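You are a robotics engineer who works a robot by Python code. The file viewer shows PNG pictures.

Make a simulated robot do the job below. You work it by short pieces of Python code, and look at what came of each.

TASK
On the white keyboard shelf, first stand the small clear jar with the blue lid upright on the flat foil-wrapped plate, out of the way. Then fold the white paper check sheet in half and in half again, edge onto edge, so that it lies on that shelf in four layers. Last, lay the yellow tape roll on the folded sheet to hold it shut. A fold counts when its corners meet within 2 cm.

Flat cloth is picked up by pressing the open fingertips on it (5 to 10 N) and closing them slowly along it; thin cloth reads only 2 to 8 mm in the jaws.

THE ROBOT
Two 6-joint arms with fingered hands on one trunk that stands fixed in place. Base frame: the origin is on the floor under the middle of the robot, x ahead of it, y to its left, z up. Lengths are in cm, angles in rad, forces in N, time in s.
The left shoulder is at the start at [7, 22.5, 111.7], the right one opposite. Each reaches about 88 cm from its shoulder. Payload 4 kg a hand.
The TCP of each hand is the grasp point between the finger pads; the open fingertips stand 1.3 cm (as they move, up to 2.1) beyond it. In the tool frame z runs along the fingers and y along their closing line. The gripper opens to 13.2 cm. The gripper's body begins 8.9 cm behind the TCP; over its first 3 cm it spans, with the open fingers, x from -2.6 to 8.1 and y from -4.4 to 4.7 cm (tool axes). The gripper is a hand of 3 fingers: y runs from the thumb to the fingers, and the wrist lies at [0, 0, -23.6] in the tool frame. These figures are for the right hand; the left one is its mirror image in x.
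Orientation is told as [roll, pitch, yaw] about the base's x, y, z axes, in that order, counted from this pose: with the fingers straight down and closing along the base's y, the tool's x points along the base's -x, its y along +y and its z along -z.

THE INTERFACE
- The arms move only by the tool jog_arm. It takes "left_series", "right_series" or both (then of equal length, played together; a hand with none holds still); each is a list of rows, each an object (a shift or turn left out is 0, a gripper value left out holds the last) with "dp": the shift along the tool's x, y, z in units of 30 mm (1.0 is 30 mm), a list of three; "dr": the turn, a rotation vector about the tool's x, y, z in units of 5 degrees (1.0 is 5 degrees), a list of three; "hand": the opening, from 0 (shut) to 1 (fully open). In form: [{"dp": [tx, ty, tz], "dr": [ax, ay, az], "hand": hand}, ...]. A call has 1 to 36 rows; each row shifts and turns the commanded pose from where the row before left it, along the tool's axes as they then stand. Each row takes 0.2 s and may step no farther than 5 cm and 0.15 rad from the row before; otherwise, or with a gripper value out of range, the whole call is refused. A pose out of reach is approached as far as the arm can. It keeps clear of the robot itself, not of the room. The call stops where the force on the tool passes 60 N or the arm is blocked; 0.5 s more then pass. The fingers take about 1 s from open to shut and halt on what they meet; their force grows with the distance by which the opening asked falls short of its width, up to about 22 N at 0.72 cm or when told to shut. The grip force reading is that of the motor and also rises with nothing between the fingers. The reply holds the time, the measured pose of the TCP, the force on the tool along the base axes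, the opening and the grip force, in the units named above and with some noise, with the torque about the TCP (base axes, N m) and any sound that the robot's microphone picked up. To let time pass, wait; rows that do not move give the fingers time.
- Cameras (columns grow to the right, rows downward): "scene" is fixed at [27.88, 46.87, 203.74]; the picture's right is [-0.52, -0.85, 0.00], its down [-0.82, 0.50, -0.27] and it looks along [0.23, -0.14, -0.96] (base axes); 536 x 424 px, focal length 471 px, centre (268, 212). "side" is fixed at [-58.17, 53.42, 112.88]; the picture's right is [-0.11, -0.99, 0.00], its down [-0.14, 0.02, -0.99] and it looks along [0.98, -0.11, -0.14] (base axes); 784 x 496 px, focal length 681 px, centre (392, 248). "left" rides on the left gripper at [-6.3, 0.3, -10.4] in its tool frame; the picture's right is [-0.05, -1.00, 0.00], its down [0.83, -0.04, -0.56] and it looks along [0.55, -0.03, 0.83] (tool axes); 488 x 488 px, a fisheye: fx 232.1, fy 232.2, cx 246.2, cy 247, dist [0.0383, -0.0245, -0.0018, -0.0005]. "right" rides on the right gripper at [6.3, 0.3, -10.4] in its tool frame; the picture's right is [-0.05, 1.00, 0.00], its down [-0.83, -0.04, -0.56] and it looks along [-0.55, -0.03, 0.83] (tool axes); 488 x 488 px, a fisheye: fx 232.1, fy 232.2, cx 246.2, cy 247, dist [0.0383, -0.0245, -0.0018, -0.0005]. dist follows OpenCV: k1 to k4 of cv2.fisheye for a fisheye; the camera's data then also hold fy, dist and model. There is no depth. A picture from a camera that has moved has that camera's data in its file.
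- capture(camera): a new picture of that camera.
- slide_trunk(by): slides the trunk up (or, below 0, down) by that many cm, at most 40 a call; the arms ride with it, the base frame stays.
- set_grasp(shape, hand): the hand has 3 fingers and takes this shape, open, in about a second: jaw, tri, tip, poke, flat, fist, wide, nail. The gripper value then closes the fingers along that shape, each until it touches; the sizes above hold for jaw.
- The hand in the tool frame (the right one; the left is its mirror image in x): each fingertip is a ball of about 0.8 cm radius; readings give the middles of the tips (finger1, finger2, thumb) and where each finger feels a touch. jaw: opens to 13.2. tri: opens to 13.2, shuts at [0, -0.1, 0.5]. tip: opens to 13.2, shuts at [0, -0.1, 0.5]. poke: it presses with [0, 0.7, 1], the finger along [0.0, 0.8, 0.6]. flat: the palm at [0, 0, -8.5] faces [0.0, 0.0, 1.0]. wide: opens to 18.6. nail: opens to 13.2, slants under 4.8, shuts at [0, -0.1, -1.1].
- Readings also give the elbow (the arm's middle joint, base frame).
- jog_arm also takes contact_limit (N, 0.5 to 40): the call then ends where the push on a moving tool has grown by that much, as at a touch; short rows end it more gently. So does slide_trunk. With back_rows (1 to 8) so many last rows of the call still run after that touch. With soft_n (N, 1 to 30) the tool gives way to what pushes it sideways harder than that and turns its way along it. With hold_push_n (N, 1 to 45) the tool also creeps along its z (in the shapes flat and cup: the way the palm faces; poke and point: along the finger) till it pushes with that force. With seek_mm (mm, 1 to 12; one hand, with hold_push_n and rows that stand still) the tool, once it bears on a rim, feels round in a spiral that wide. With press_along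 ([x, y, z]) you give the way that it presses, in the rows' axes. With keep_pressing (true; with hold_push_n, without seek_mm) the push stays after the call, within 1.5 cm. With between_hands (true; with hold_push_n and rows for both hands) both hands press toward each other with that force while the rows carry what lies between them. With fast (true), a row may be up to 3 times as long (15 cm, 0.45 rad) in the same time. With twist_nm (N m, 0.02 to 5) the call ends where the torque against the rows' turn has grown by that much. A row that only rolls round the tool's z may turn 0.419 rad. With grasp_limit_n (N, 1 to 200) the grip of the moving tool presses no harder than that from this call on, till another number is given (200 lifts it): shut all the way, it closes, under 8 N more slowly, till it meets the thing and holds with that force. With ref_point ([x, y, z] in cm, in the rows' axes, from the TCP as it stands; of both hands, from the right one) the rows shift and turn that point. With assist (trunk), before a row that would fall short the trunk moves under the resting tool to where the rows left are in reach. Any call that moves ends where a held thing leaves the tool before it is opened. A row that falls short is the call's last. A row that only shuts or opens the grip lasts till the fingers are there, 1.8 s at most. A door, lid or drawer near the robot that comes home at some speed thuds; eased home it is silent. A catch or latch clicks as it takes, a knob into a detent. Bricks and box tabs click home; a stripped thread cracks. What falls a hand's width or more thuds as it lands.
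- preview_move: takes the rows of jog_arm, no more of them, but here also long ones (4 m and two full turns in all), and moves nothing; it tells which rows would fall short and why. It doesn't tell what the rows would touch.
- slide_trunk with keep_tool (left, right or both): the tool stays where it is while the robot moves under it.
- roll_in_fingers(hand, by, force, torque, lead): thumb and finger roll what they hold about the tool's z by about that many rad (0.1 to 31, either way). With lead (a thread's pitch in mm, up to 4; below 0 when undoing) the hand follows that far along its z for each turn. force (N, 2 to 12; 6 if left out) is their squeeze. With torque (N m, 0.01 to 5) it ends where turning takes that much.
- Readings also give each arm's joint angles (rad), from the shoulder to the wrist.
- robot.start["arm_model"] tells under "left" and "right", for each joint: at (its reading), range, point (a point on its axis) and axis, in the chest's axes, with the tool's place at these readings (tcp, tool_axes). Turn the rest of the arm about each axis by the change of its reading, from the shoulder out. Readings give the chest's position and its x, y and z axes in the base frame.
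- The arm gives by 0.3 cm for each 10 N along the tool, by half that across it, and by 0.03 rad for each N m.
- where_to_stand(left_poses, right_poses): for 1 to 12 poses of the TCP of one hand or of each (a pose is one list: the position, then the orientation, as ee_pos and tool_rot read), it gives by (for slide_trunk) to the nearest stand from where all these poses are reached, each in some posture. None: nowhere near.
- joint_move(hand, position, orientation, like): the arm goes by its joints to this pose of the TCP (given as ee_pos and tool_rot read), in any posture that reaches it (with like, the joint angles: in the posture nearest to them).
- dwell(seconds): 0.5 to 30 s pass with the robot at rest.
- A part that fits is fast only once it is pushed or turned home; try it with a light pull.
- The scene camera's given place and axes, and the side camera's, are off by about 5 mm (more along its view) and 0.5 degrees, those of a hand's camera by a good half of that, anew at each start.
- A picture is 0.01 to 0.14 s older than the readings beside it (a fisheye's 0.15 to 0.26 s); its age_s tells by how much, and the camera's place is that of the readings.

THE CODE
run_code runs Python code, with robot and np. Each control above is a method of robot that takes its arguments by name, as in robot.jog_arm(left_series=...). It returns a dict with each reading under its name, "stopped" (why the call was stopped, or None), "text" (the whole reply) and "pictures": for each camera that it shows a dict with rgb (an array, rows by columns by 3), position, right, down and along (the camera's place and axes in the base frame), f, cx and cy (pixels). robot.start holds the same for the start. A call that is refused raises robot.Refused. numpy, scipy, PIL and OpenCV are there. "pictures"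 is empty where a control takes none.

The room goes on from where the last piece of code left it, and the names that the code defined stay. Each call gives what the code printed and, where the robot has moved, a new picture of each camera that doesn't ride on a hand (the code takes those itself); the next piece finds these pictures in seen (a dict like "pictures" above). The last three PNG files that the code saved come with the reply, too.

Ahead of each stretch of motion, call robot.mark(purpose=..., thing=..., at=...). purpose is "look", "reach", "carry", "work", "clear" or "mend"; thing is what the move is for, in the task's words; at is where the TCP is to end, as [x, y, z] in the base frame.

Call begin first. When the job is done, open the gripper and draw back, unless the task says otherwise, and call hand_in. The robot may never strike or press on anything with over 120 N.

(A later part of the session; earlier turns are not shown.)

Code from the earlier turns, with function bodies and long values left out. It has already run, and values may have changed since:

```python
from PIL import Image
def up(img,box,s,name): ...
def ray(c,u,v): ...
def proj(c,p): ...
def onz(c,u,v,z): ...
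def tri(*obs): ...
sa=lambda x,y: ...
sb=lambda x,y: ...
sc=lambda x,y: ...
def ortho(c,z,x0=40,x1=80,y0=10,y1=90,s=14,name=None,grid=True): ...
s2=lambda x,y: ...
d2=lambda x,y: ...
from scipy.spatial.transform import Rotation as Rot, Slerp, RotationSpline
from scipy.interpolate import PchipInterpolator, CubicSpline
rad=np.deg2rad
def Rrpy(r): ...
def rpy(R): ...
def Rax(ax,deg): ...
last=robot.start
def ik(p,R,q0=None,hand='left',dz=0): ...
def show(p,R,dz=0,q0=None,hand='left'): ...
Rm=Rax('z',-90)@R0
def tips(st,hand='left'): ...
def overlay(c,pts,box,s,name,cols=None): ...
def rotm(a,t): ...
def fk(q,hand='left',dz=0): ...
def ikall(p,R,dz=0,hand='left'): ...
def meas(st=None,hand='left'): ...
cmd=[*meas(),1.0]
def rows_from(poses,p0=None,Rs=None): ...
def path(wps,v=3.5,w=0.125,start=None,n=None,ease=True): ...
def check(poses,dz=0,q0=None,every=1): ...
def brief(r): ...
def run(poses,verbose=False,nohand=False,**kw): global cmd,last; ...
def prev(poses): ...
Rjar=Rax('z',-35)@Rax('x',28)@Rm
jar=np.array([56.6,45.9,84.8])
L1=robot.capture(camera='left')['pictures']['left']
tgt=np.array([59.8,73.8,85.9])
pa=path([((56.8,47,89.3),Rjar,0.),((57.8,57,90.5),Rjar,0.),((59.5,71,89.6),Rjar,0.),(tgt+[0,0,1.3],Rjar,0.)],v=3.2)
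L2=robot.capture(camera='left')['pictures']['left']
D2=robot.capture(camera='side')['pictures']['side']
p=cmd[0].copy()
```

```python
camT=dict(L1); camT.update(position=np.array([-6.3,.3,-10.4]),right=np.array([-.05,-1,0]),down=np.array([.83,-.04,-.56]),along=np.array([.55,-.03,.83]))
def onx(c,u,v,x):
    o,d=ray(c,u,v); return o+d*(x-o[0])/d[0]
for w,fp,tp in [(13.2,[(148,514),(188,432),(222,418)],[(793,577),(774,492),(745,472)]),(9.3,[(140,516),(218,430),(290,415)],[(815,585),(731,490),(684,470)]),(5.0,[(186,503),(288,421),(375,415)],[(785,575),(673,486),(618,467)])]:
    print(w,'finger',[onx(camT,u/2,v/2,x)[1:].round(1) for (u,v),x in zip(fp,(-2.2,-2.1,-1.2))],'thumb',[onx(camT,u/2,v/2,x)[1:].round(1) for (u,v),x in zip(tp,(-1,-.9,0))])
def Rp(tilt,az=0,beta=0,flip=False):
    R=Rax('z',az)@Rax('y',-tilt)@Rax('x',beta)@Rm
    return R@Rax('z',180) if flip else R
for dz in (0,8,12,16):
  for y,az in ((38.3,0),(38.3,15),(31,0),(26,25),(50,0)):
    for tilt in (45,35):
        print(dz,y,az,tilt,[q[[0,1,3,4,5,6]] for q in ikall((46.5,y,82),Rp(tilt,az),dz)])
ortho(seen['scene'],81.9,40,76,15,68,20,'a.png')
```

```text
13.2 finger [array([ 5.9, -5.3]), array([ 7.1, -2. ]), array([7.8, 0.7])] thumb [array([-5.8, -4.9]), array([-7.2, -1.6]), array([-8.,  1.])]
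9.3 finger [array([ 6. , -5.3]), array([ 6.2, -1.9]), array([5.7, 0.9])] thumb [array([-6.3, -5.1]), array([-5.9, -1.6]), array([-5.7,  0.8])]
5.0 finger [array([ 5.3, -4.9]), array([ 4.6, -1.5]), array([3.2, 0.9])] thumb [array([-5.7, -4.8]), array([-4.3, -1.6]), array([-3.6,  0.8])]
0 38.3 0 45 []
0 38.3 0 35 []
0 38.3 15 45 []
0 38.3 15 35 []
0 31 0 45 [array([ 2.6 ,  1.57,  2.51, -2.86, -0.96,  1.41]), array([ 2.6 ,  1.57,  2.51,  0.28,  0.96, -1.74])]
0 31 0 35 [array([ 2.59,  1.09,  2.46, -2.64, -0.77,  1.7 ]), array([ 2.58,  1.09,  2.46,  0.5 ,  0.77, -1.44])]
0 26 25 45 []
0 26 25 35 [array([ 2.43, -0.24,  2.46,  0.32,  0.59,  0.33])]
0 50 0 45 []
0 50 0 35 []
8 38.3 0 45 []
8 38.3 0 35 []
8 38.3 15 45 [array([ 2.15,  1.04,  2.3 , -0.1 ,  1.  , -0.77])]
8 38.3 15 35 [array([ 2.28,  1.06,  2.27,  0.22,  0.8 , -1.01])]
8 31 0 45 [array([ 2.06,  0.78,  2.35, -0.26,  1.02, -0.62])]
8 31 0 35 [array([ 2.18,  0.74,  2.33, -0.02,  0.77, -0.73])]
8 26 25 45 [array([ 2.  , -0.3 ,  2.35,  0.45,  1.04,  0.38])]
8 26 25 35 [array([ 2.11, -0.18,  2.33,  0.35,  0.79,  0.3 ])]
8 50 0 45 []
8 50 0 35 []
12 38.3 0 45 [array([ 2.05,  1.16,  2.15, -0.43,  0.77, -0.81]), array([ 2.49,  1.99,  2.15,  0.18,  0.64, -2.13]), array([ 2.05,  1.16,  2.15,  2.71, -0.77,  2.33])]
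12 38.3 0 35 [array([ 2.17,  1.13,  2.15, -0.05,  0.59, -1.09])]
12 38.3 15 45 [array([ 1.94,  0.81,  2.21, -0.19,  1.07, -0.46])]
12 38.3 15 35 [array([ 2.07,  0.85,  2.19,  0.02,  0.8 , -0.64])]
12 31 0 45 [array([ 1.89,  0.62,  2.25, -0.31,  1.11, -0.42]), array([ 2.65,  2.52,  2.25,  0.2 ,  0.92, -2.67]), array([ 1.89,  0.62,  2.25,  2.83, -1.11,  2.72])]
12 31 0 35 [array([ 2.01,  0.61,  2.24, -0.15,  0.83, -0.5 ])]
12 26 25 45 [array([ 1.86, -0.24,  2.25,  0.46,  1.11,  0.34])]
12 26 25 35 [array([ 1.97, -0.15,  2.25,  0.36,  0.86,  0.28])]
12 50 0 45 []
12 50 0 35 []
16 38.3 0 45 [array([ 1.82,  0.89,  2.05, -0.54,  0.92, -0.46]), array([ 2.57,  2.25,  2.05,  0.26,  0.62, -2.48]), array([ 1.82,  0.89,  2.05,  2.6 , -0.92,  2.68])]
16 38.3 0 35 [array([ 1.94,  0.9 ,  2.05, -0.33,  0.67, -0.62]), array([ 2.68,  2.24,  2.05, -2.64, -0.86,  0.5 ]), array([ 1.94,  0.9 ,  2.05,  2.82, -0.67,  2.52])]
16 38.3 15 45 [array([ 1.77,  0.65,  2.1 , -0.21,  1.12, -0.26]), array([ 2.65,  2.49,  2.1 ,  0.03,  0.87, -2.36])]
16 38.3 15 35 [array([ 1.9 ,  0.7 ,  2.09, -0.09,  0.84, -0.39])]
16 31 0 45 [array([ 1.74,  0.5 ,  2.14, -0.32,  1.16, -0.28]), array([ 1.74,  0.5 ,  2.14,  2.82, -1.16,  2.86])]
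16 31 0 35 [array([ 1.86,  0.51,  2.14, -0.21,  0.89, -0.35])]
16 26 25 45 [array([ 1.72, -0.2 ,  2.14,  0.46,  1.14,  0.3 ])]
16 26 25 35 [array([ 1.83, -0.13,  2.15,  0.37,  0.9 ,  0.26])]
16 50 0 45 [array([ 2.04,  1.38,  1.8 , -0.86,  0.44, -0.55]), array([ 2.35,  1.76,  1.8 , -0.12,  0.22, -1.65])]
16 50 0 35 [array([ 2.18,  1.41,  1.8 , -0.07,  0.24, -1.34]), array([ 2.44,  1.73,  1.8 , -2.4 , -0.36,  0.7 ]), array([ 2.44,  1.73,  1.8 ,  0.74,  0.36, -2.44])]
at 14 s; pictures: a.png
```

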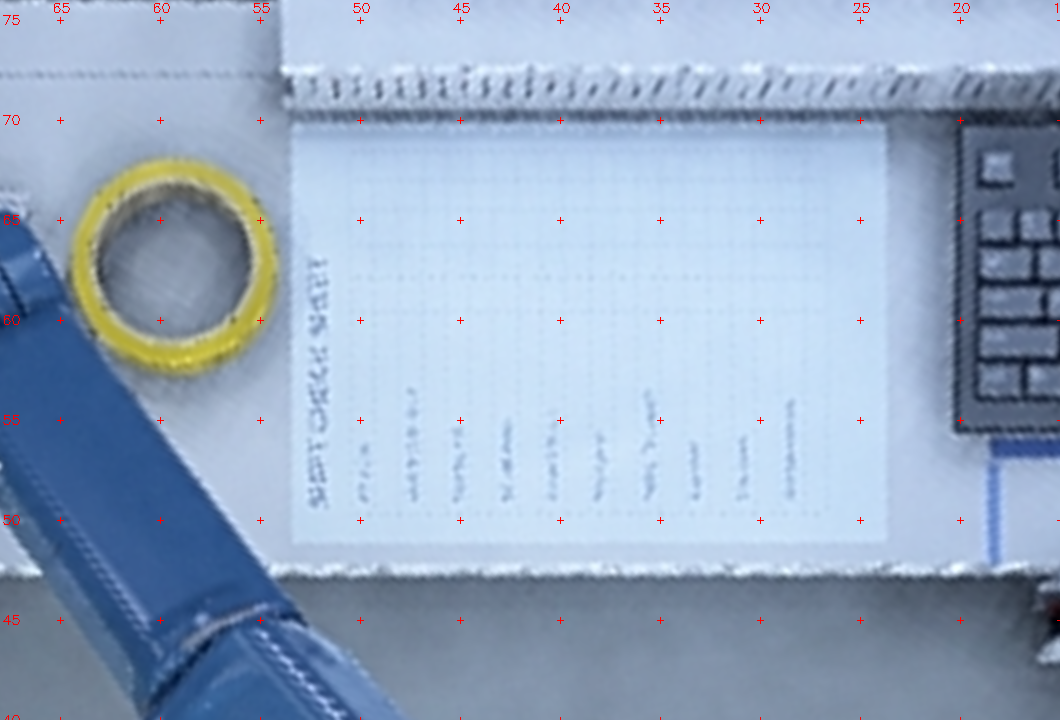

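```python
robot.mark(purpose='clear',thing='small clear jar with the blue lid',at=(cmd[0]+[0,0,14]).tolist())
r=run([(cmd[0],cmd[1],.68)])
r=robot.slide_trunk(by=14,keep_tool='right'); last=r; print(r['text'])
cmd=[cmd[0]+[0,0,14],cmd[1],.68]
DZ=14
```

```text
t 19.6 stopped None pos [59.84, 73.87, 85.89] rot [0.008, 0.482, -2.177] F [-0.4, 0.2, -0.1] w 8.53 grip 0.0 q [2.032, 0.84, 0.0, 0.777, -0.597, -0.679, -1.086]
time: 22.3
left_ee_pos: [59.88, 73.82, 99.92]
left_tool_rot: [0.008, 0.482, -2.179]
left_force: [0.5, -0.5, -0.5]
left_moment: [0.0, 0.0, 0.0]
left_gripper_width: 8.53
left_grasp_force: 0.1
left_shape: jaw
left_fingertips: [[-1.21, 5.34, 0.51], [1.23, 5.2, 0.49], [0.03, -5.38, 0.41]]
left_joint angles: [2.044, 0.848, 0.0, 0.796, -0.616, -0.67, -1.077]
left_elbow: [27.23, 46.93, 132.77]
right_ee_pos: [64.22, -8.26, 93.82]
right_tool_rot: [-0.008, -0.001, -0.013]
right_force: [-0.2, 0.5, -0.2]
right_moment: [-0.01, 0.01, 0.01]
right_gripper_width: 13.2
right_grasp_force: 0.0
right_shape: jaw
right_fingertips: [[1.19, 7.37, 0.55], [-1.25, 7.39, 0.52], [-0.05, -7.51, 0.43]]
right_joint angles: [2.023, -0.302, 0.0, 1.129, 0.154, -0.866, -1.384]
right_elbow: [36.22, -12.75, 136.61]
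trunk travel left (down, up): [-79.0, 5.0]
chest position: [2.48, -0.03, 125.67]
chest axes: [[0.9998, 0.0, -0.0193], [0.0, 1.0, 0.0], [0.0193, 0.0, 0.9998]]
at 22 s; pictures: scene, side
```

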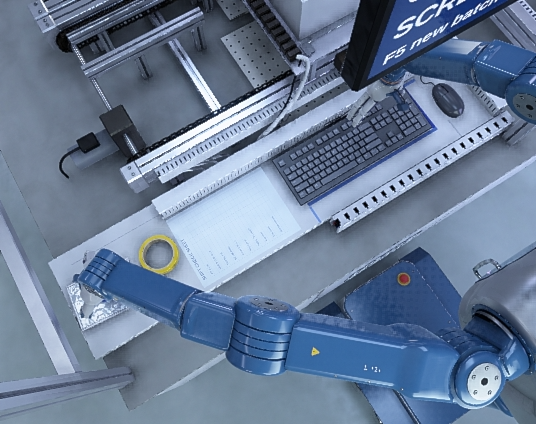

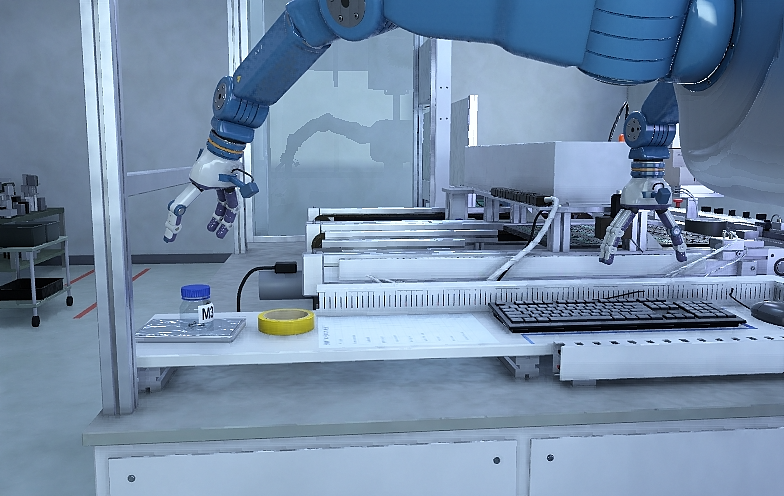

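```python
cmd=[np.array([59.8,73.8,99.92]),Rjar,.68]
def hand_for(w): return (w+0.3)/13.2
def jpath(qs,hs,dz,v=3.5,w=.125):
    qs=np.array(qs); d=[]
    for a,b in zip(qs[:-1],qs[1:]):
        pa_,Ra,_=fk(a,'left',dz);pb,Rb,_=fk(b,'left',dz)
        d.append(max(np.linalg.norm(pa_-pb)/v,Rot.from_matrix(Ra.T@Rb).magnitude()/w,np.abs(a-b).max()/.16))
    T=np.r_[0,np.cumsum(d)]; f=PchipInterpolator(T,qs); fh=PchipInterpolator(T,hs); N=int(np.ceil(T[-1]))+2
    while True:
        wgt=np.ones(N); wgt[0]=wgt[-1]=.35; wgt[1]=wgt[-2]=.75
        t=np.clip(np.cumsum(wgt)/wgt.sum()*T[-1],0,T[-1])
        out=[(*fk(f(x),'left',dz)[:2],float(fh(x))) for x in t]
        rr=rows_from(out,*fk(qs[0],'left',dz)[:2])
        if max(np.linalg.norm(r['dp'])*3 for r in rr)<4.7 and max(np.linalg.norm(r['dr'])*rad(5) for r in rr)<.145: return out
        N+=1
def tcp_for_finger(pf,R,w): return np.array(pf,float)-R@np.array([0,w/2+.85,.5])
Rs=Rp(38,0); w=6.8
ppre=tcp_for_finger((52.3,38.3,84.6),Rs,w); print(ppre, 'thumb',ppre+Rs@[0,-w/2-.9,.4])
qa,e=ik(cmd[0],cmd[1],None,'left',DZ); print(qa,e)
qb,e=ik(ppre,Rs,[1.95,.9,0,2.05,-.3,.7,-.6],'left',DZ); print(qb,e)
qm,e=ik(ppre+[0,2,6],Rp(33,3),qb,'left',DZ); print(qm,e)
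pa=jpath([qa,qb],[.68,hand_for(w)],DZ)
check(pa,DZ)
```

```text
[48.64 38.3  82.38] thumb [45.5  38.3  79.41]
[ 2.08  0.86  0.    0.84 -0.68 -0.66 -1.04] 2.217237856355643e-13
[ 2.02  0.92  0.    2.07 -0.31  0.66 -0.66] 3.041261116788874e-14
[ 2.5   1.44  0.    2.15  0.57  0.65 -1.87] 6.39903782025831e-13
0 [60.07 72.86 98.81] q [ 2.07  0.86  0.87 -0.67 -0.62 -1.03] dq 0.08 e 0.00 elb [ 30.  47. 133.] wr [ 53.  64. 120.]
1 [60.5  70.75 96.52] q [ 2.07  0.87  0.95 -0.65 -0.54 -1.  ] dq 0.08 e 0.00 elb [ 30.  47. 133.] wr [ 53.  63. 118.]
2 [60.79 67.77 93.69] q [ 2.07  0.87  1.05 -0.61 -0.43 -0.97] dq 0.11 e 0.00 elb [ 30.  47. 132.] wr [ 52.  61. 115.]
3 [60.75 64.65 91.15] q [ 2.06  0.88  1.15 -0.58 -0.32 -0.94] dq 0.11 e 0.00 elb [ 30.  47. 132.] wr [ 51.  59. 112.]
4 [60.4  61.46 88.92] q [ 2.06  0.88  1.25 -0.55 -0.21 -0.91] dq 0.11 e 0.00 elb [ 29.  47. 132.] wr [ 50.  57. 110.]
5 [59.77 58.24 87.  ] q [ 2.05  0.89  1.35 -0.52 -0.11 -0.88] dq 0.11 e 0.00 elb [ 29.  47. 132.] wr [ 48.  55. 108.]
6 [58.86 55.05 85.41] q [ 2.05  0.89  1.45 -0.49  0.   -0.85] dq 0.11 e 0.00 elb [ 29.  48. 132.] wr [ 47.  53. 106.]
7 [57.7  51.93 84.15] q [ 2.04  0.9   1.55 -0.46  0.11 -0.82] dq 0.11 e 0.00 elb [ 29.  48. 132.] wr [ 45.  50. 104.]
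8 [56.31 48.92 83.2 ] q [ 2.04  0.9   1.65 -0.43  0.22 -0.79] dq 0.11 e 0.00 elb [ 29.  48. 131.] wr [ 43.  48. 103.]
9 [54.71 46.05 82.55] q [ 2.03  0.91  1.75 -0.4   0.33 -0.76] dq 0.11 e 0.00 elb [ 29.  48. 131.] wr [ 41.  46. 102.]
10 [52.92 43.35 82.2 ] q [ 2.03  0.91  1.85 -0.37  0.44 -0.73] dq 0.11 e 0.00 elb [ 29.  48. 131.] wr [ 39.  43. 101.]
11 [50.97 40.83 82.14] q [ 2.02  0.92  1.95 -0.34  0.54 -0.7 ] dq 0.11 e 0.00 elb [ 29.  48. 131.] wr [ 37.  41. 101.]
12 [49.4  39.08 82.27] q [ 2.02  0.92  2.03 -0.32  0.62 -0.67] dq 0.08 e 0.00 elb [ 29.  48. 131.] wr [ 35.  39. 101.]
13 [48.64 38.3  82.38] q [ 2.02  0.92  2.07 -0.31  0.66 -0.66] dq 0.04 e 0.00 elb [ 29.  48. 131.] wr [ 34.  38. 101.]
at 22 s; pictures: none, as the robot has not moved
```

```python
qv=qa+(qb-qa)*.55; qv[0]+=.17
qv2=qa+(qb-qa)*.85; qv2[0]+=.11
pa=jpath([qa,qv,qv2,qb],[.68,.62,.56,hand_for(w)],DZ)
check(pa,DZ)
for p,R,h in pa: print((p+R@[0,4.5,.5]).round(1),(p+R@[0,-4.5,.5]).round(1),(p+R@[-8,0,-9]).round(1))
prev(pa)
```

```text
0 [60.53 72.77 99.55] q [ 2.09  0.86  0.88 -0.67 -0.62 -1.03] dq 0.08 e 0.00 elb [ 30.  47. 133.] wr [ 53.  64. 120.]
1 [61.92 70.49 98.8 ] q [ 2.12  0.87  0.96 -0.64 -0.53 -1.  ] dq 0.09 e 0.00 elb [ 29.  47. 133.] wr [ 53.  63. 119.]
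2 [63.38 67.34 97.84] q [ 2.15  0.87  1.06 -0.61 -0.41 -0.97] dq 0.11 e 0.00 elb [ 29.  47. 134.] wr [ 53.  61. 118.]
3 [64.39 64.14 96.91] q [ 2.18  0.88  1.17 -0.58 -0.3  -0.94] dq 0.11 e 0.00 elb [ 29.  47. 134.] wr [ 52.  59. 117.]
4 [64.95 60.96 95.97] q [ 2.19  0.88  1.27 -0.55 -0.2  -0.91] dq 0.11 e 0.00 elb [ 28.  47. 135.] wr [ 52.  57. 115.]
5 [65.07 57.86 95.  ] q [ 2.21  0.89  1.36 -0.52 -0.09 -0.88] dq 0.10 e 0.00 elb [ 28.  47. 135.] wr [ 51.  55. 113.]
6 [64.77 54.86 94.  ] q [ 2.21  0.89  1.46 -0.49  0.01 -0.85] dq 0.10 e 0.00 elb [ 28.  48. 135.] wr [ 50.  53. 112.]
7 [64.05 52.01 92.92] q [ 2.21  0.9   1.55 -0.46  0.11 -0.82] dq 0.10 e 0.00 elb [ 28.  48. 135.] wr [ 48.  51. 110.]
8 [62.77 49.26 91.52] q [ 2.2   0.9   1.64 -0.44  0.21 -0.79] dq 0.10 e 0.00 elb [ 28.  48. 135.] wr [ 47.  48. 109.]
9 [60.99 46.71 89.93] q [ 2.18  0.9   1.73 -0.41  0.3  -0.77] dq 0.10 e 0.00 elb [ 28.  48. 134.] wr [ 45.  46. 107.]
10 [58.92 44.45 88.38] q [ 2.16  0.91  1.81 -0.38  0.39 -0.74] dq 0.09 e 0.00 elb [ 28.  48. 134.] wr [ 43.  44. 106.]
11 [56.77 42.54 87.02] q [ 2.13  0.91  1.89 -0.36  0.47 -0.72] dq 0.08 e 0.00 elb [ 28.  48. 133.] wr [ 41.  43. 104.]
12 [54.43 40.93 85.63] q [ 2.1   0.92  1.95 -0.34  0.54 -0.7 ] dq 0.07 e 0.00 elb [ 28.  48. 133.] wr [ 39.  41. 103.]
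13 [51.78 39.55 84.09] q [ 2.07  0.92  2.01 -0.33  0.6  -0.68] dq 0.06 e 0.00 elb [ 29.  48. 132.] wr [ 36.  40. 102.]
14 [49.65 38.67 82.92] q [ 2.03  0.92  2.05 -0.31  0.64 -0.67] dq 0.04 e 0.00 elb [ 29.  48. 131.] wr [ 35.  39. 101.]
15 [48.64 38.3  82.38] q [ 2.02  0.92  2.07 -0.31  0.66 -0.66] dq 0.02 e 0.00 elb [ 29.  48. 131.] wr [ 34.  38. 101.]
[64.4 70.4 99.3] [57.  75.6 98.9] [ 53.9  63.6 103.7]
[65.7 68.  98.9] [58.5 73.3 97.8] [ 54.9  61.6 102.8]
[67.1 64.9 98.5] [60.1 70.1 96.4] [ 55.9  58.7 101.8]
[68.1 61.8 98. ] [61.2 66.7 95. ] [ 56.7  55.8 100.8]
[68.6 58.7 97.4] [61.9 63.4 93.7] [57.  52.8 99.8]
[68.6 55.7 96.8] [62.1 60.1 92.4] [57.1 49.8 98.9]
[68.3 52.9 96.1] [61.9 56.9 91.1] [56.7 46.9 98.1]
[67.5 50.3 95.3] [61.2 53.8 89.8] [56.1 44.1 97.2]
[66.3 47.8 94. ] [60.  50.7 88.3] [54.9 41.4 96.1]
[64.5 45.6 92.5] [58.2 47.9 86.6] [53.4 38.8 94.9]
[62.5 43.6 91. ] [56.1 45.3 85. ] [51.6 36.5 93.8]
[60.4 41.9 89.7] [53.9 43.2 83.6] [49.8 34.6 92.8]
[58.1 40.5 88.3] [51.4 41.3 82.3] [47.9 33.  91.9]
[55.5 39.4 86.6] [48.7 39.8 80.8] [45.7 31.6 90.7]
[53.5 38.6 85.3] [46.5 38.7 79.7] [43.9 30.7 89.9]
[52.5 38.3 84.8] [45.4 38.3 79.2] [43.1 30.3 89.5]
left hand would fall short: row 9, 10, 11, 12, 13, 14, 15 (row 9: joint 6 at its end (1 is at the shoulder); short by 3.6 cm and 0.07 rad; another posture of the arm reaches the last pose; with assist the robot looks for a place from which the rows are in reach)
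left fingertips at the last pose, as now bent (base frame): [[53.2, 37.1, 85.3], [53.1, 39.5, 85.2], [44.7, 38.3, 78.7]]
at 22 s; pictures: scene, side
```

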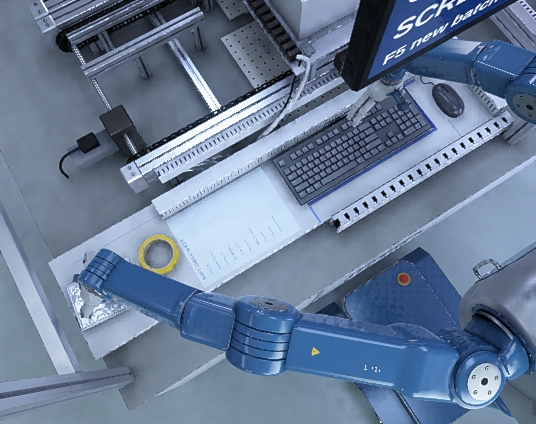

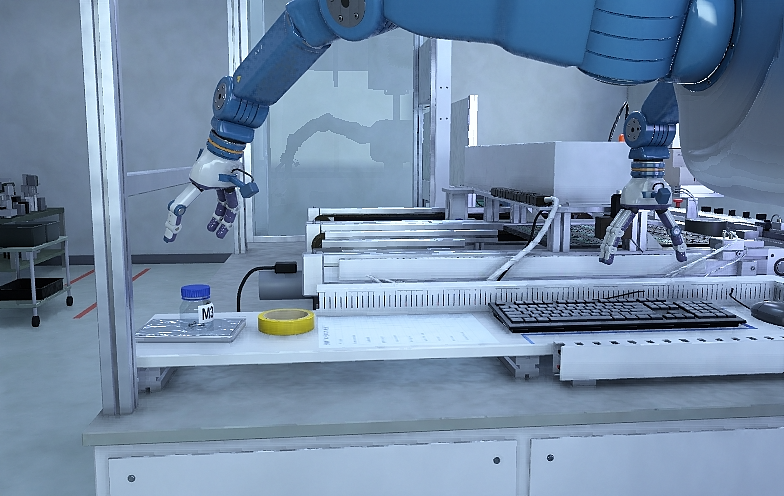

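```python
qn=np.array(last['left_joint angles'])
for tilt,az in ((32,28),(30,35),(28,40),(25,45),(35,40)):
    Rs=Rp(tilt,az); w=7.3
    ppre=tcp_for_finger((52.3,38.3,82.7),Rs,w)
    q,e=ik(ppre,Rs,[2,.6,0,2,-2.3,-.6,1.8],'left',DZ); q2,e2=ik(ppre-[4.3,0,0],Rs,q,'left',DZ)
    print(tilt,az,ppre,'thumb',ppre+Rs@[0,-w/2-.9,.4],q[[0,1,3,4,5,6]],round(e,2),q2[[0,1,3,4,5,6]],round(e2,2))
for beta in (20,25,30,35,40):
  for y in (38.3,31,46):
    print('beta',beta,y)
    q=[2,.6,0,2,-2.3,-.6,1.8]
    for p,t in (((46,y,82),45),((48,y,88),30),((55,y,91),10),((62,y,87),0),((64,y,84),-5)):
        q,e=ik(np.array(p,float),Rp(t,0,beta),q,'left',DZ); print('  ',p,t,q[[0,1,3,4,5,6]],round(e,2))
```

```text
32 28 [48.7  36.38 80.74] thumb [45.48 34.67 77.99] [ 1.92  0.39  2.06 -2.86 -0.75  2.97] 0.42 [ 1.92  0.42  2.16 -2.86 -0.86  2.97] 1.13
30 35 [48.9  35.92 80.88] thumb [45.84 33.78 78.26] [ 1.95  0.34  2.03 -2.73 -0.67  3.  ] 0.45 [ 1.95  0.44  2.16 -2.82 -0.79  3.  ] 0.66
28 40 [49.08 35.6  81.03] thumb [46.14 33.13 78.54] [ 1.96  0.29  2.   -2.59 -0.59  3.  ] 0.51 [ 1.98  0.39  2.13 -2.69 -0.7   3.  ] 1.06
25 45 [49.27 35.27 81.25] thumb [46.47 32.47 78.97] [ 1.97  0.26  1.98 -2.47 -0.52  3.  ] 0.13 [ 2.    0.34  2.1  -2.55 -0.59  3.  ] 0.95
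35 40 [49.26 35.75 80.53] thumb [46.58 33.5  77.59] [ 1.92  0.23  1.99 -2.55 -0.68  3.  ] 1.98 [ 1.94  0.39  2.14 -2.73 -0.8   3.  ] 2.65
beta 20 38.3
   (46, 38.3, 82) 45 [ 1.76  0.29  2.15 -2.86 -1.26  2.81] 2.02
   (48, 38.3, 88) 30 [ 2.16  0.53  2.23 -2.71 -0.85  2.28] 0.0
   (55, 38.3, 91) 10 [ 2.22  0.29  1.82 -1.4  -0.47  1.09] 0.0
   (62, 38.3, 87) 0 [ 1.92  0.17  1.26 -0.66 -0.69  0.36] 0.0
   (64, 38.3, 84) -5 [ 1.72  0.14  0.93 -0.5  -0.87  0.19] 0.0
beta 20 31
   (46, 31, 82) 45 [ 1.74  0.04  2.19 -2.8  -1.28  3.  ] 0.22
   (48, 31, 88) 30 [ 2.11  0.03  2.26 -2.63 -0.77  2.73] 0.0
   (55, 31, 91) 10 [ 2.21  0.02  1.85 -1.17 -0.39  1.12] 0.0
   (62, 31, 87) 0 [ 1.93  0.01  1.29 -0.57 -0.7   0.45] 0.0
   (64, 31, 84) -5 [ 1.74  0.01  0.97 -0.46 -0.89  0.29] 0.0
beta 20 46
   (46, 46, 82) 45 [ 1.83  0.55  2.06 -2.86 -1.12  2.56] 4.44
   (48, 46, 88) 30 [ 2.29  1.04  2.13 -2.7  -0.84  1.73] 0.0
   (55, 46, 91) 10 [ 2.23  0.54  1.74 -1.49 -0.54  0.91] 0.0
   (62, 46, 87) 0 [ 1.89  0.33  1.16 -0.69 -0.7   0.22] 0.0
   (64, 46, 84) -5 [ 1.66  0.28  0.79 -0.49 -0.9   0.03] 0.0
beta 25 38.3
   (46, 38.3, 82) 45 [ 1.74  0.3   2.14 -2.86 -1.3   2.82] 0.46
   (48, 38.3, 88) 30 [ 2.11  0.38  2.22 -2.61 -0.89  2.37] 0.0
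   (55, 38.3, 91) 10 [ 2.19  0.21  1.82 -1.44 -0.52  1.2 ] 0.0
   (62, 38.3, 87) 0 [ 1.9   0.13  1.26 -0.76 -0.72  0.49] 0.0
   (64, 38.3, 84) -5 [ 1.71  0.11  0.93 -0.6  -0.89  0.29] 0.0
beta 25 31
   (46, 31, 82) 45 [ 1.74 -0.07  2.16 -2.64 -1.24  3.  ] 0.64
   (48, 31, 88) 30 [ 2.09 -0.1   2.23 -2.48 -0.76  2.73] 0.0
   (55, 31, 91) 10 [ 2.19 -0.06  1.84 -1.18 -0.45  1.2 ] 0.0
   (62, 31, 87) 0 [ 1.91 -0.03  1.28 -0.66 -0.74  0.55] 0.0
   (64, 31, 84) -5 [ 1.72 -0.03  0.95 -0.55 -0.92  0.38] 0.0
beta 25 46
   (46, 46, 82) 45 [ 1.79  0.52  2.05 -2.86 -1.2   2.61] 2.99
   (48, 46, 88) 30 [ 2.21  0.87  2.14 -2.7  -0.91  1.92] 0.0
   (55, 46, 91) 10 [ 2.2   0.47  1.75 -1.57 -0.58  1.05] 0.0
   (62, 46, 87) 0 [ 1.88  0.29  1.18 -0.82 -0.72  0.36] 0.0
   (64, 46, 84) -5 [ 1.66  0.24  0.82 -0.61 -0.89  0.14] 0.0
beta 30 38.3
   (46, 38.3, 82) 45 [ 1.72  0.22  2.12 -2.75 -1.31  2.85] 0.0
   (48, 38.3, 88) 30 [ 2.07  0.25  2.2  -2.5  -0.92  2.43] 0.0
   (55, 38.3, 91) 10 [ 2.16  0.14  1.81 -1.46 -0.58  1.28] 0.0
   (62, 38.3, 87) 0 [ 1.88  0.09  1.25 -0.85 -0.76  0.59] 0.0
   (64, 38.3, 84) -5 [ 1.69  0.07  0.92 -0.7  -0.92  0.38] 0.0
beta 30 31
   (46, 31, 82) 45 [ 1.72 -0.18  2.12 -2.45 -1.19  3.  ] 0.57
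   (48, 31, 88) 30 [ 2.07 -0.21  2.2  -2.31 -0.74  2.7 ] 0.0
   (55, 31, 91) 10 [ 2.16 -0.12  1.81 -1.18 -0.52  1.25] 0.0
   (62, 31, 87) 0 [ 1.88 -0.07  1.25 -0.74 -0.8   0.65] 0.0
   (64, 31, 84) -5 [ 1.69 -0.06  0.93 -0.63 -0.97  0.46] 0.0
beta 30 46
   (46, 46, 82) 45 [ 1.76  0.51  2.04 -2.86 -1.25  2.64] 1.5
   (48, 46, 88) 30 [ 2.14  0.71  2.13 -2.64 -0.97  2.05] 0.0
   (55, 46, 91) 10 [ 2.17  0.41  1.75 -1.62 -0.64  1.17] 0.0
   (62, 46, 87) 0 [ 1.86  0.25  1.18 -0.93 -0.74  0.49] 0.0
   (64, 46, 84) -5 [ 1.65  0.21  0.83 -0.72 -0.9   0.25] 0.0
beta 35 38.3
   (46, 38.3, 82) 45 [ 1.7   0.12  2.09 -2.58 -1.29  2.87] 0.0
   (48, 38.3, 88) 30 [ 2.04  0.13  2.16 -2.37 -0.93  2.45] 0.0
   (55, 38.3, 91) 10 [ 2.13  0.08  1.79 -1.46 -0.64  1.33] 0.0
   (62, 38.3, 87) 0 [ 1.85  0.05  1.23 -0.93 -0.81  0.69] 0.0
   (64, 38.3, 84) -5 [ 1.66  0.04  0.9  -0.78 -0.96  0.46] 0.0
beta 35 31
   (46, 31, 82) 45 [ 1.71 -0.26  2.07 -2.3  -1.16  3.  ] 0.02
   (48, 31, 88) 30 [ 2.04 -0.3   2.15 -2.13 -0.73  2.63] 0.0
   (55, 31, 91) 10 [ 2.13 -0.18  1.78 -1.17 -0.59  1.29] 0.0
   (62, 31, 87) 0 [ 1.85 -0.11  1.22 -0.81 -0.86  0.72] 0.0
   (64, 31, 84) -5 [ 1.65 -0.09  0.89 -0.71 -1.03  0.53] 0.0
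beta 35 46
   (46, 46, 82) 45 [ 1.73  0.5   2.04 -2.86 -1.3   2.65] 0.0
   (48, 46, 88) 30 [ 2.08  0.57  2.12 -2.56 -1.02  2.15] 0.0
   (55, 46, 91) 10 [ 2.13  0.34  1.75 -1.65 -0.7   1.25] 0.0
   (62, 46, 87) 0 [ 1.83  0.21  1.18 -1.02 -0.79  0.6 ] 0.0
   (64, 46, 84) -5 [ 1.63  0.18  0.83 -0.82 -0.93  0.35] 0.0
beta 40 38.3
   (46, 38.3, 82) 45 [ 1.68  0.03  2.04 -2.42 -1.27  2.86] 0.0
   (48, 38.3, 88) 30 [ 2.    0.03  2.12 -2.23 -0.94  2.45] 0.0
   (55, 38.3, 91) 10 [ 2.09  0.02  1.77 -1.44 -0.71  1.37] 0.0
   (62, 38.3, 87) 0 [ 1.82  0.01  1.21 -1.   -0.88  0.76] 0.0
   (64, 38.3, 84) -5 [ 1.62  0.01  0.87 -0.86 -1.02  0.53] 0.0
beta 40 31
   (46, 31, 82) 45 [ 1.69 -0.32  2.02 -2.14 -1.13  2.94] 0.0
   (48, 31, 88) 30 [ 2.02 -0.36  2.1  -1.95 -0.74  2.54] 0.0
   (55, 31, 91) 10 [ 2.09 -0.23  1.74 -1.16 -0.67  1.32] 0.0
   (62, 31, 87) 0 [ 1.81 -0.14  1.18 -0.87 -0.93  0.79] 0.0
   (64, 31, 84) -5 [ 1.61 -0.12  0.84 -0.79 -1.09  0.59] 0.0
beta 40 46
   (46, 46, 82) 45 [ 1.7   0.39  2.01 -2.71 -1.32  2.69] 0.0
   (48, 46, 88) 30 [ 2.02  0.45  2.09 -2.46 -1.05  2.21] 0.0
   (55, 46, 91) 10 [ 2.09  0.28  1.73 -1.66 -0.76  1.32] 0.0
   (62, 46, 87) 0 [ 1.8   0.18  1.17 -1.1  -0.84  0.69] 0.0
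   (64, 46, 84) -5 [ 1.6   0.15  0.82 -0.91 -0.96  0.44] 0.0
at 22 s; pictures: none, as the robot has not moved
```

```python
Rv=Rp(0,0); w=6.0
ps=np.array([56.8,38.3,83.2])
robot.mark(purpose='reach',thing='white paper check sheet',at=ps.tolist())
pa=path([((58,52,95),Slerp([0,1],Rot.from_matrix([Rjar,Rv]))(.6).as_matrix(),.55),(ps+[0,1,4],Rv,hand_for(w)),(ps+[0,0,.8],Rv,hand_for(w))],v=3.8)
check(pa,DZ,every=2); prev(pa)
r=run(pa)
p=cmd[0].copy()
r=run([(p-[0,0,.25*(i+1)],Rv,None) for i in range(6)],contact_limit=2.0)
```

```text
0 [59.7  72.47 99.85] q [ 2.11  0.86  0.9  -0.74 -0.66 -0.96] dq 0.12 e 0.00 elb [ 30.  47. 133.] wr [ 54.  64. 121.]
2 [59.19 66.01 99.01] q [ 2.22  0.82  1.11 -0.9  -0.7  -0.64] dq 0.17 e 0.00 elb [ 29.  46. 136.] wr [ 54.  58. 121.]
4 [58.6  58.95 97.28] q [ 2.25  0.75  1.27 -0.9  -0.72 -0.39] dq 0.11 e 0.00 elb [ 30.  45. 138.] wr [ 55.  53. 120.]
6 [58.02 52.22 95.08] q [ 2.23  0.66  1.37 -0.79 -0.71 -0.22] dq 0.08 e 0.00 elb [ 32.  42. 138.] wr [ 56.  48. 118.]
8 [57.29 45.14 92.08] q [ 2.18  0.55  1.45 -0.63 -0.65 -0.1 ] dq 0.09 e 0.00 elb [ 34.  39. 138.] wr [ 56.  43. 116.]
10 [56.8  39.58 87.66] q [ 2.07  0.45  1.45 -0.38 -0.58 -0.09] dq 0.13 e 0.00 elb [ 37.  36. 136.] wr [ 57.  39. 111.]
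12 [56.8 38.3 84. ] q [ 1.96  0.4   1.41 -0.29 -0.53 -0.13] dq 0.04 e 0.00 elb [ 39.  35. 134.] wr [ 57.  38. 108.]
every row is in reach
left fingertips at the last pose, as now bent (base frame): [[62.2, 37.1, 83.6], [62.1, 39.5, 83.6], [51.5, 38.3, 83.6]]
t 25.5 stopped None pos [56.76, 38.18, 84.06] rot [0.006, -0.003, -1.568] F [0.7, 0.8, -0.1] w 6.29 grip 0.0 q [1.953, 0.393, 0.0, 1.388, -0.265, -0.532, -0.138]
time: 26.8
left_ee_pos: [56.87, 38.08, 83.43]
left_tool_rot: [0.006, -0.003, -1.568]
left_force: [0.0, 0.1, 1.2]
left_moment: [0.0, -0.02, -0.01]
left_gripper_width: 6.31
left_grasp_force: 0.0
left_shape: jaw
left_fingertips: [[-1.16, 3.87, 0.43], [1.2, 3.85, 0.49], [0.04, -4.17, 0.37]]
left_joint angles: [1.941, 0.391, 0.0, 1.382, -0.258, -0.524, -0.143]
left_elbow: [36.03, 34.64, 133.67]
right_ee_pos: [64.28, -8.33, 93.85]
right_tool_rot: [-0.008, -0.001, -0.013]
right_force: [0.6, -0.5, -1.0]
right_moment: [0.03, 0.03, 0.0]
right_gripper_width: 13.2
right_grasp_force: 0.1
right_shape: jaw
right_fingertips: [[1.19, 7.37, 0.55], [-1.25, 7.39, 0.52], [-0.05, -7.51, 0.43]]
right_joint angles: [2.025, -0.302, 0.0, 1.131, 0.155, -0.867, -1.384]
right_elbow: [36.02, -12.98, 136.62]
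left joints allow a turn about the tool's z of: [2.793, -3.142]
trunk travel left (down, up): [-79.1, 4.9]
chest position: [2.51, -0.02, 125.66]
chest axes: [[0.9998, 0.0, -0.0195], [0.0, 1.0, -0.0001], [0.0195, 0.0001, 0.9998]]
stopped in row 4 (left hand): the force on the tool changed by as much as was asked; the commanded pose now lies on the row's line, as far along as the tool got
at 27 s; pictures: scene, side
```

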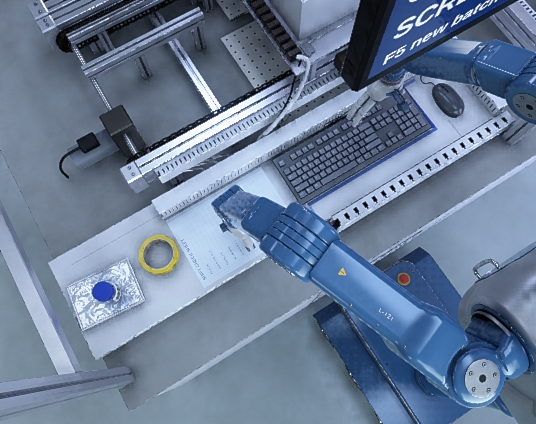

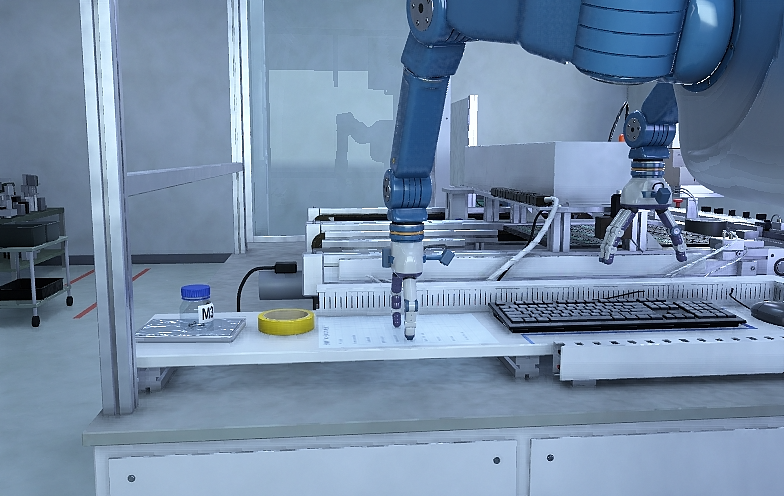

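```python
Lb=robot.capture(camera='left')['pictures']['left']
up(Lb['rgb'],(0,0,488,488),2,'a.png')
cmd=[np.array([56.8,38.3,83.42]),Rv,cmd[2]]
p=cmd[0].copy()
robot.mark(purpose='work',thing='white paper check sheet: slide its near edge over the shelf edge',at=(p-[4.4,0,0]).tolist())
steps=np.cumsum([0,0,.25,.45,.6,.6,.6,.6,.6,.45,.25])
r=run([(p-[s,0,0],Rv,None) for s in steps],hold_push_n=3,verbose=True)
L2=robot.capture(camera='left')['pictures']['left']
up(L2['rgb'],(0,0,488,488),2,'c.png')
D2=robot.capture(camera='side')['pictures']['side']
up(D2['rgb'],(290,280,550,380),5,'b.png')
```

```text
time: 29.6
left_ee_pos: [52.52, 38.09, 83.45]
left_tool_rot: [0.009, -0.004, -1.574]
left_force: [0.0, 0.8, 1.8]
left_moment: [0.06, -0.13, -0.01]
left_gripper_width: 6.32
left_grasp_force: 0.1
left_shape: jaw
left_fingertips: [[-1.16, 3.87, 0.43], [1.2, 3.85, 0.49], [0.04, -4.17, 0.37]]
left_joint angles: [2.021, 0.468, 0.0, 1.58, -0.469, -0.415, 0.002]
left_elbow: [34.19, 37.0, 135.61]
right_ee_pos: [64.25, -8.35, 93.89]
right_tool_rot: [-0.008, -0.001, -0.013]
right_force: [-0.2, 0.4, 0.0]
right_moment: [-0.01, 0.01, 0.02]
right_gripper_width: 13.2
right_grasp_force: 0.1
right_shape: jaw
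right_fingertips: [[1.19, 7.37, 0.55], [-1.25, 7.39, 0.52], [-0.05, -7.51, 0.43]]
right_joint angles: [2.025, -0.302, 0.0, 1.129, 0.155, -0.867, -1.384]
right_elbow: [36.02, -12.98, 136.62]
left joints allow a turn about the tool's z of: [2.793, -2.967]
trunk travel left (down, up): [-79.1, 4.9]
chest position: [2.46, -0.05, 125.67]
chest axes: [[0.9998, 0.0, -0.019], [0.0, 1.0, 0.0002], [0.019, -0.0002, 0.9998]]
at 30 s; pictures: scene, side, a.png, c.png, b.png
```

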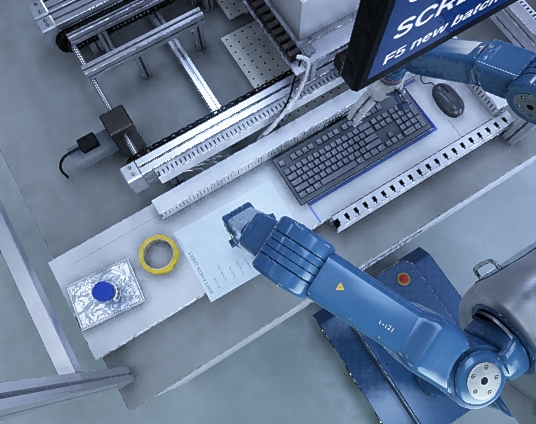

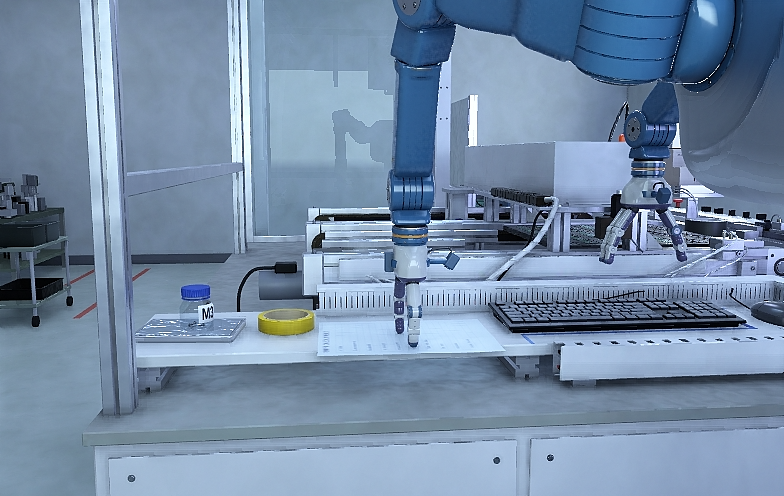

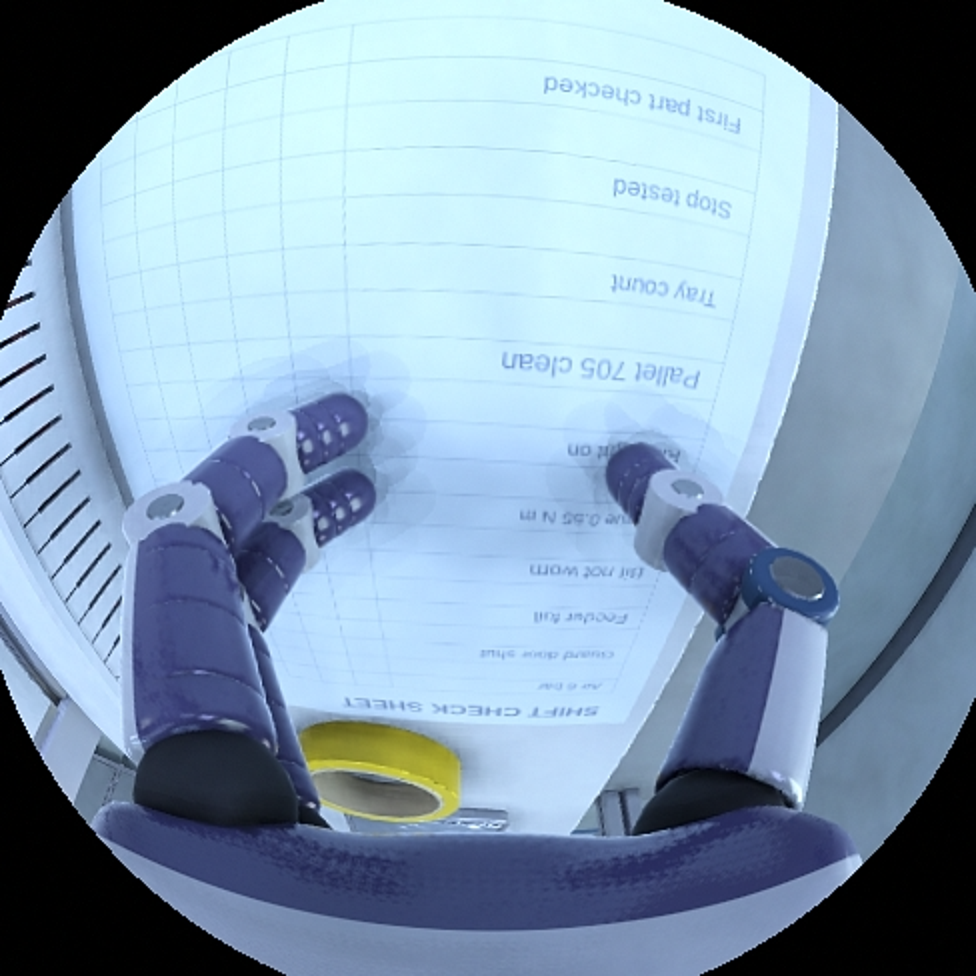

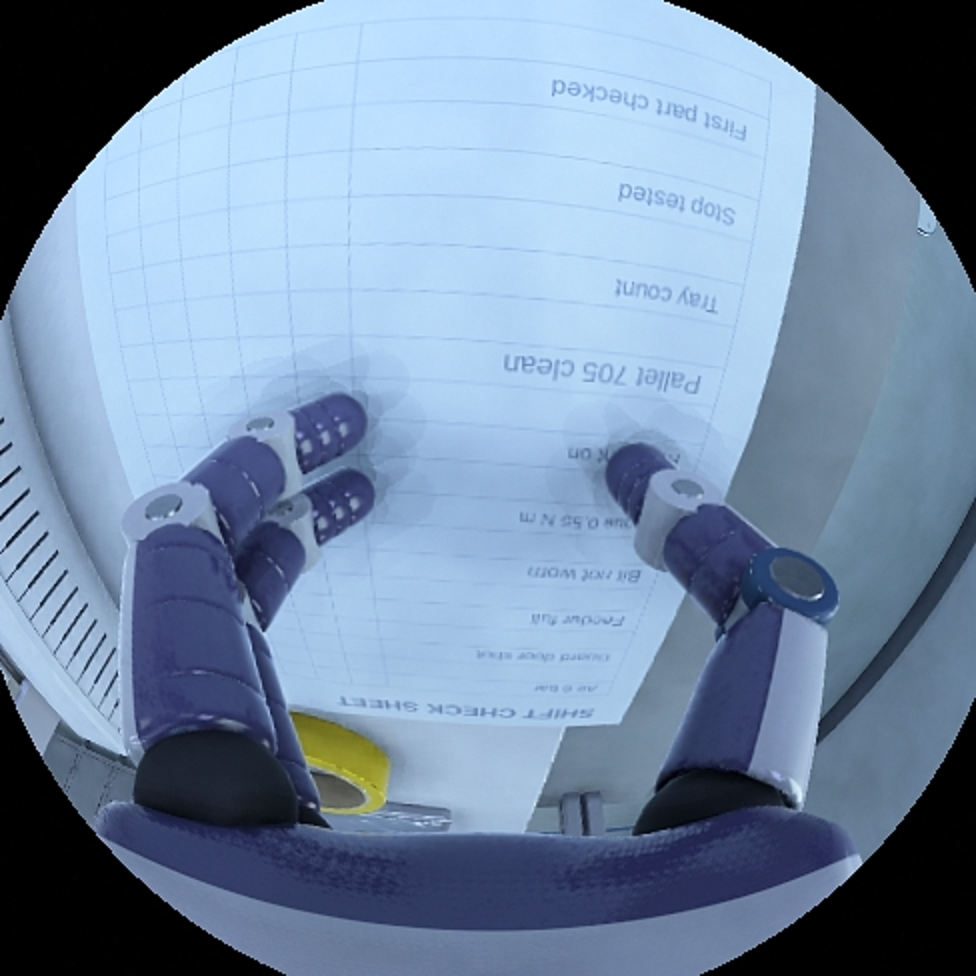

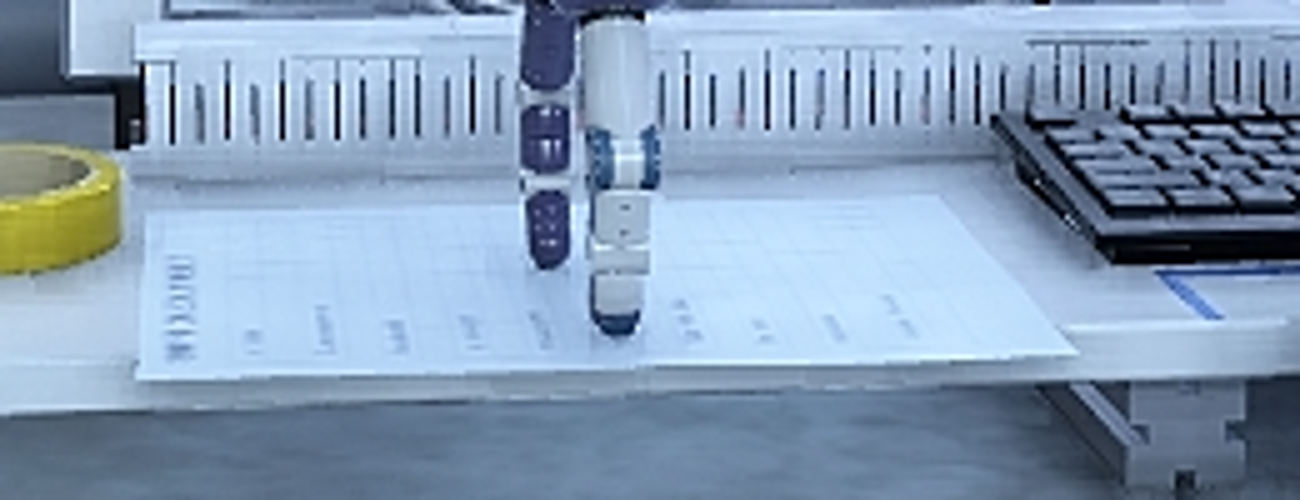

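```python
S2=robot.capture(camera='scene')['pictures']['scene']
db=lambda x,y:(D2,290+x/5-.5,280+y/5-.5)
print('side near-left on x=44.5', onx(*db(137,380),44.5), 'near-right',onx(*db(1077,353),44.6),'far',onx(*db(147,212),65.5),onx(*db(938,196),65.5))
print('orig', onx(*sb(628,263),48.85),onx(*sb(1168,249),48.9),onx(*sb(625,170),69.85),onx(*sb(1087,160),69.85))
a=ortho(Lb,82.1,44,72,22,56,22); b=ortho(L2,82.1,44-4.35,72-4.35,22,56,22)
Image.fromarray(np.hstack([a,b])).save('a.png')
ortho(S2,81.9,40,76,15,68,20,'b.png')
```

```text
side near-left on x=44.5 [44.5  53.35 81.89] near-right [44.6  23.52 81.72] far [65.5  52.88 81.95] [65.5  23.   81.72]
orig [48.85 53.02 81.95] [48.9  23.33 81.75] [69.85 53.04 81.99] [69.85 23.01 81.83]
at 30 s; pictures: a.png, b.png
```

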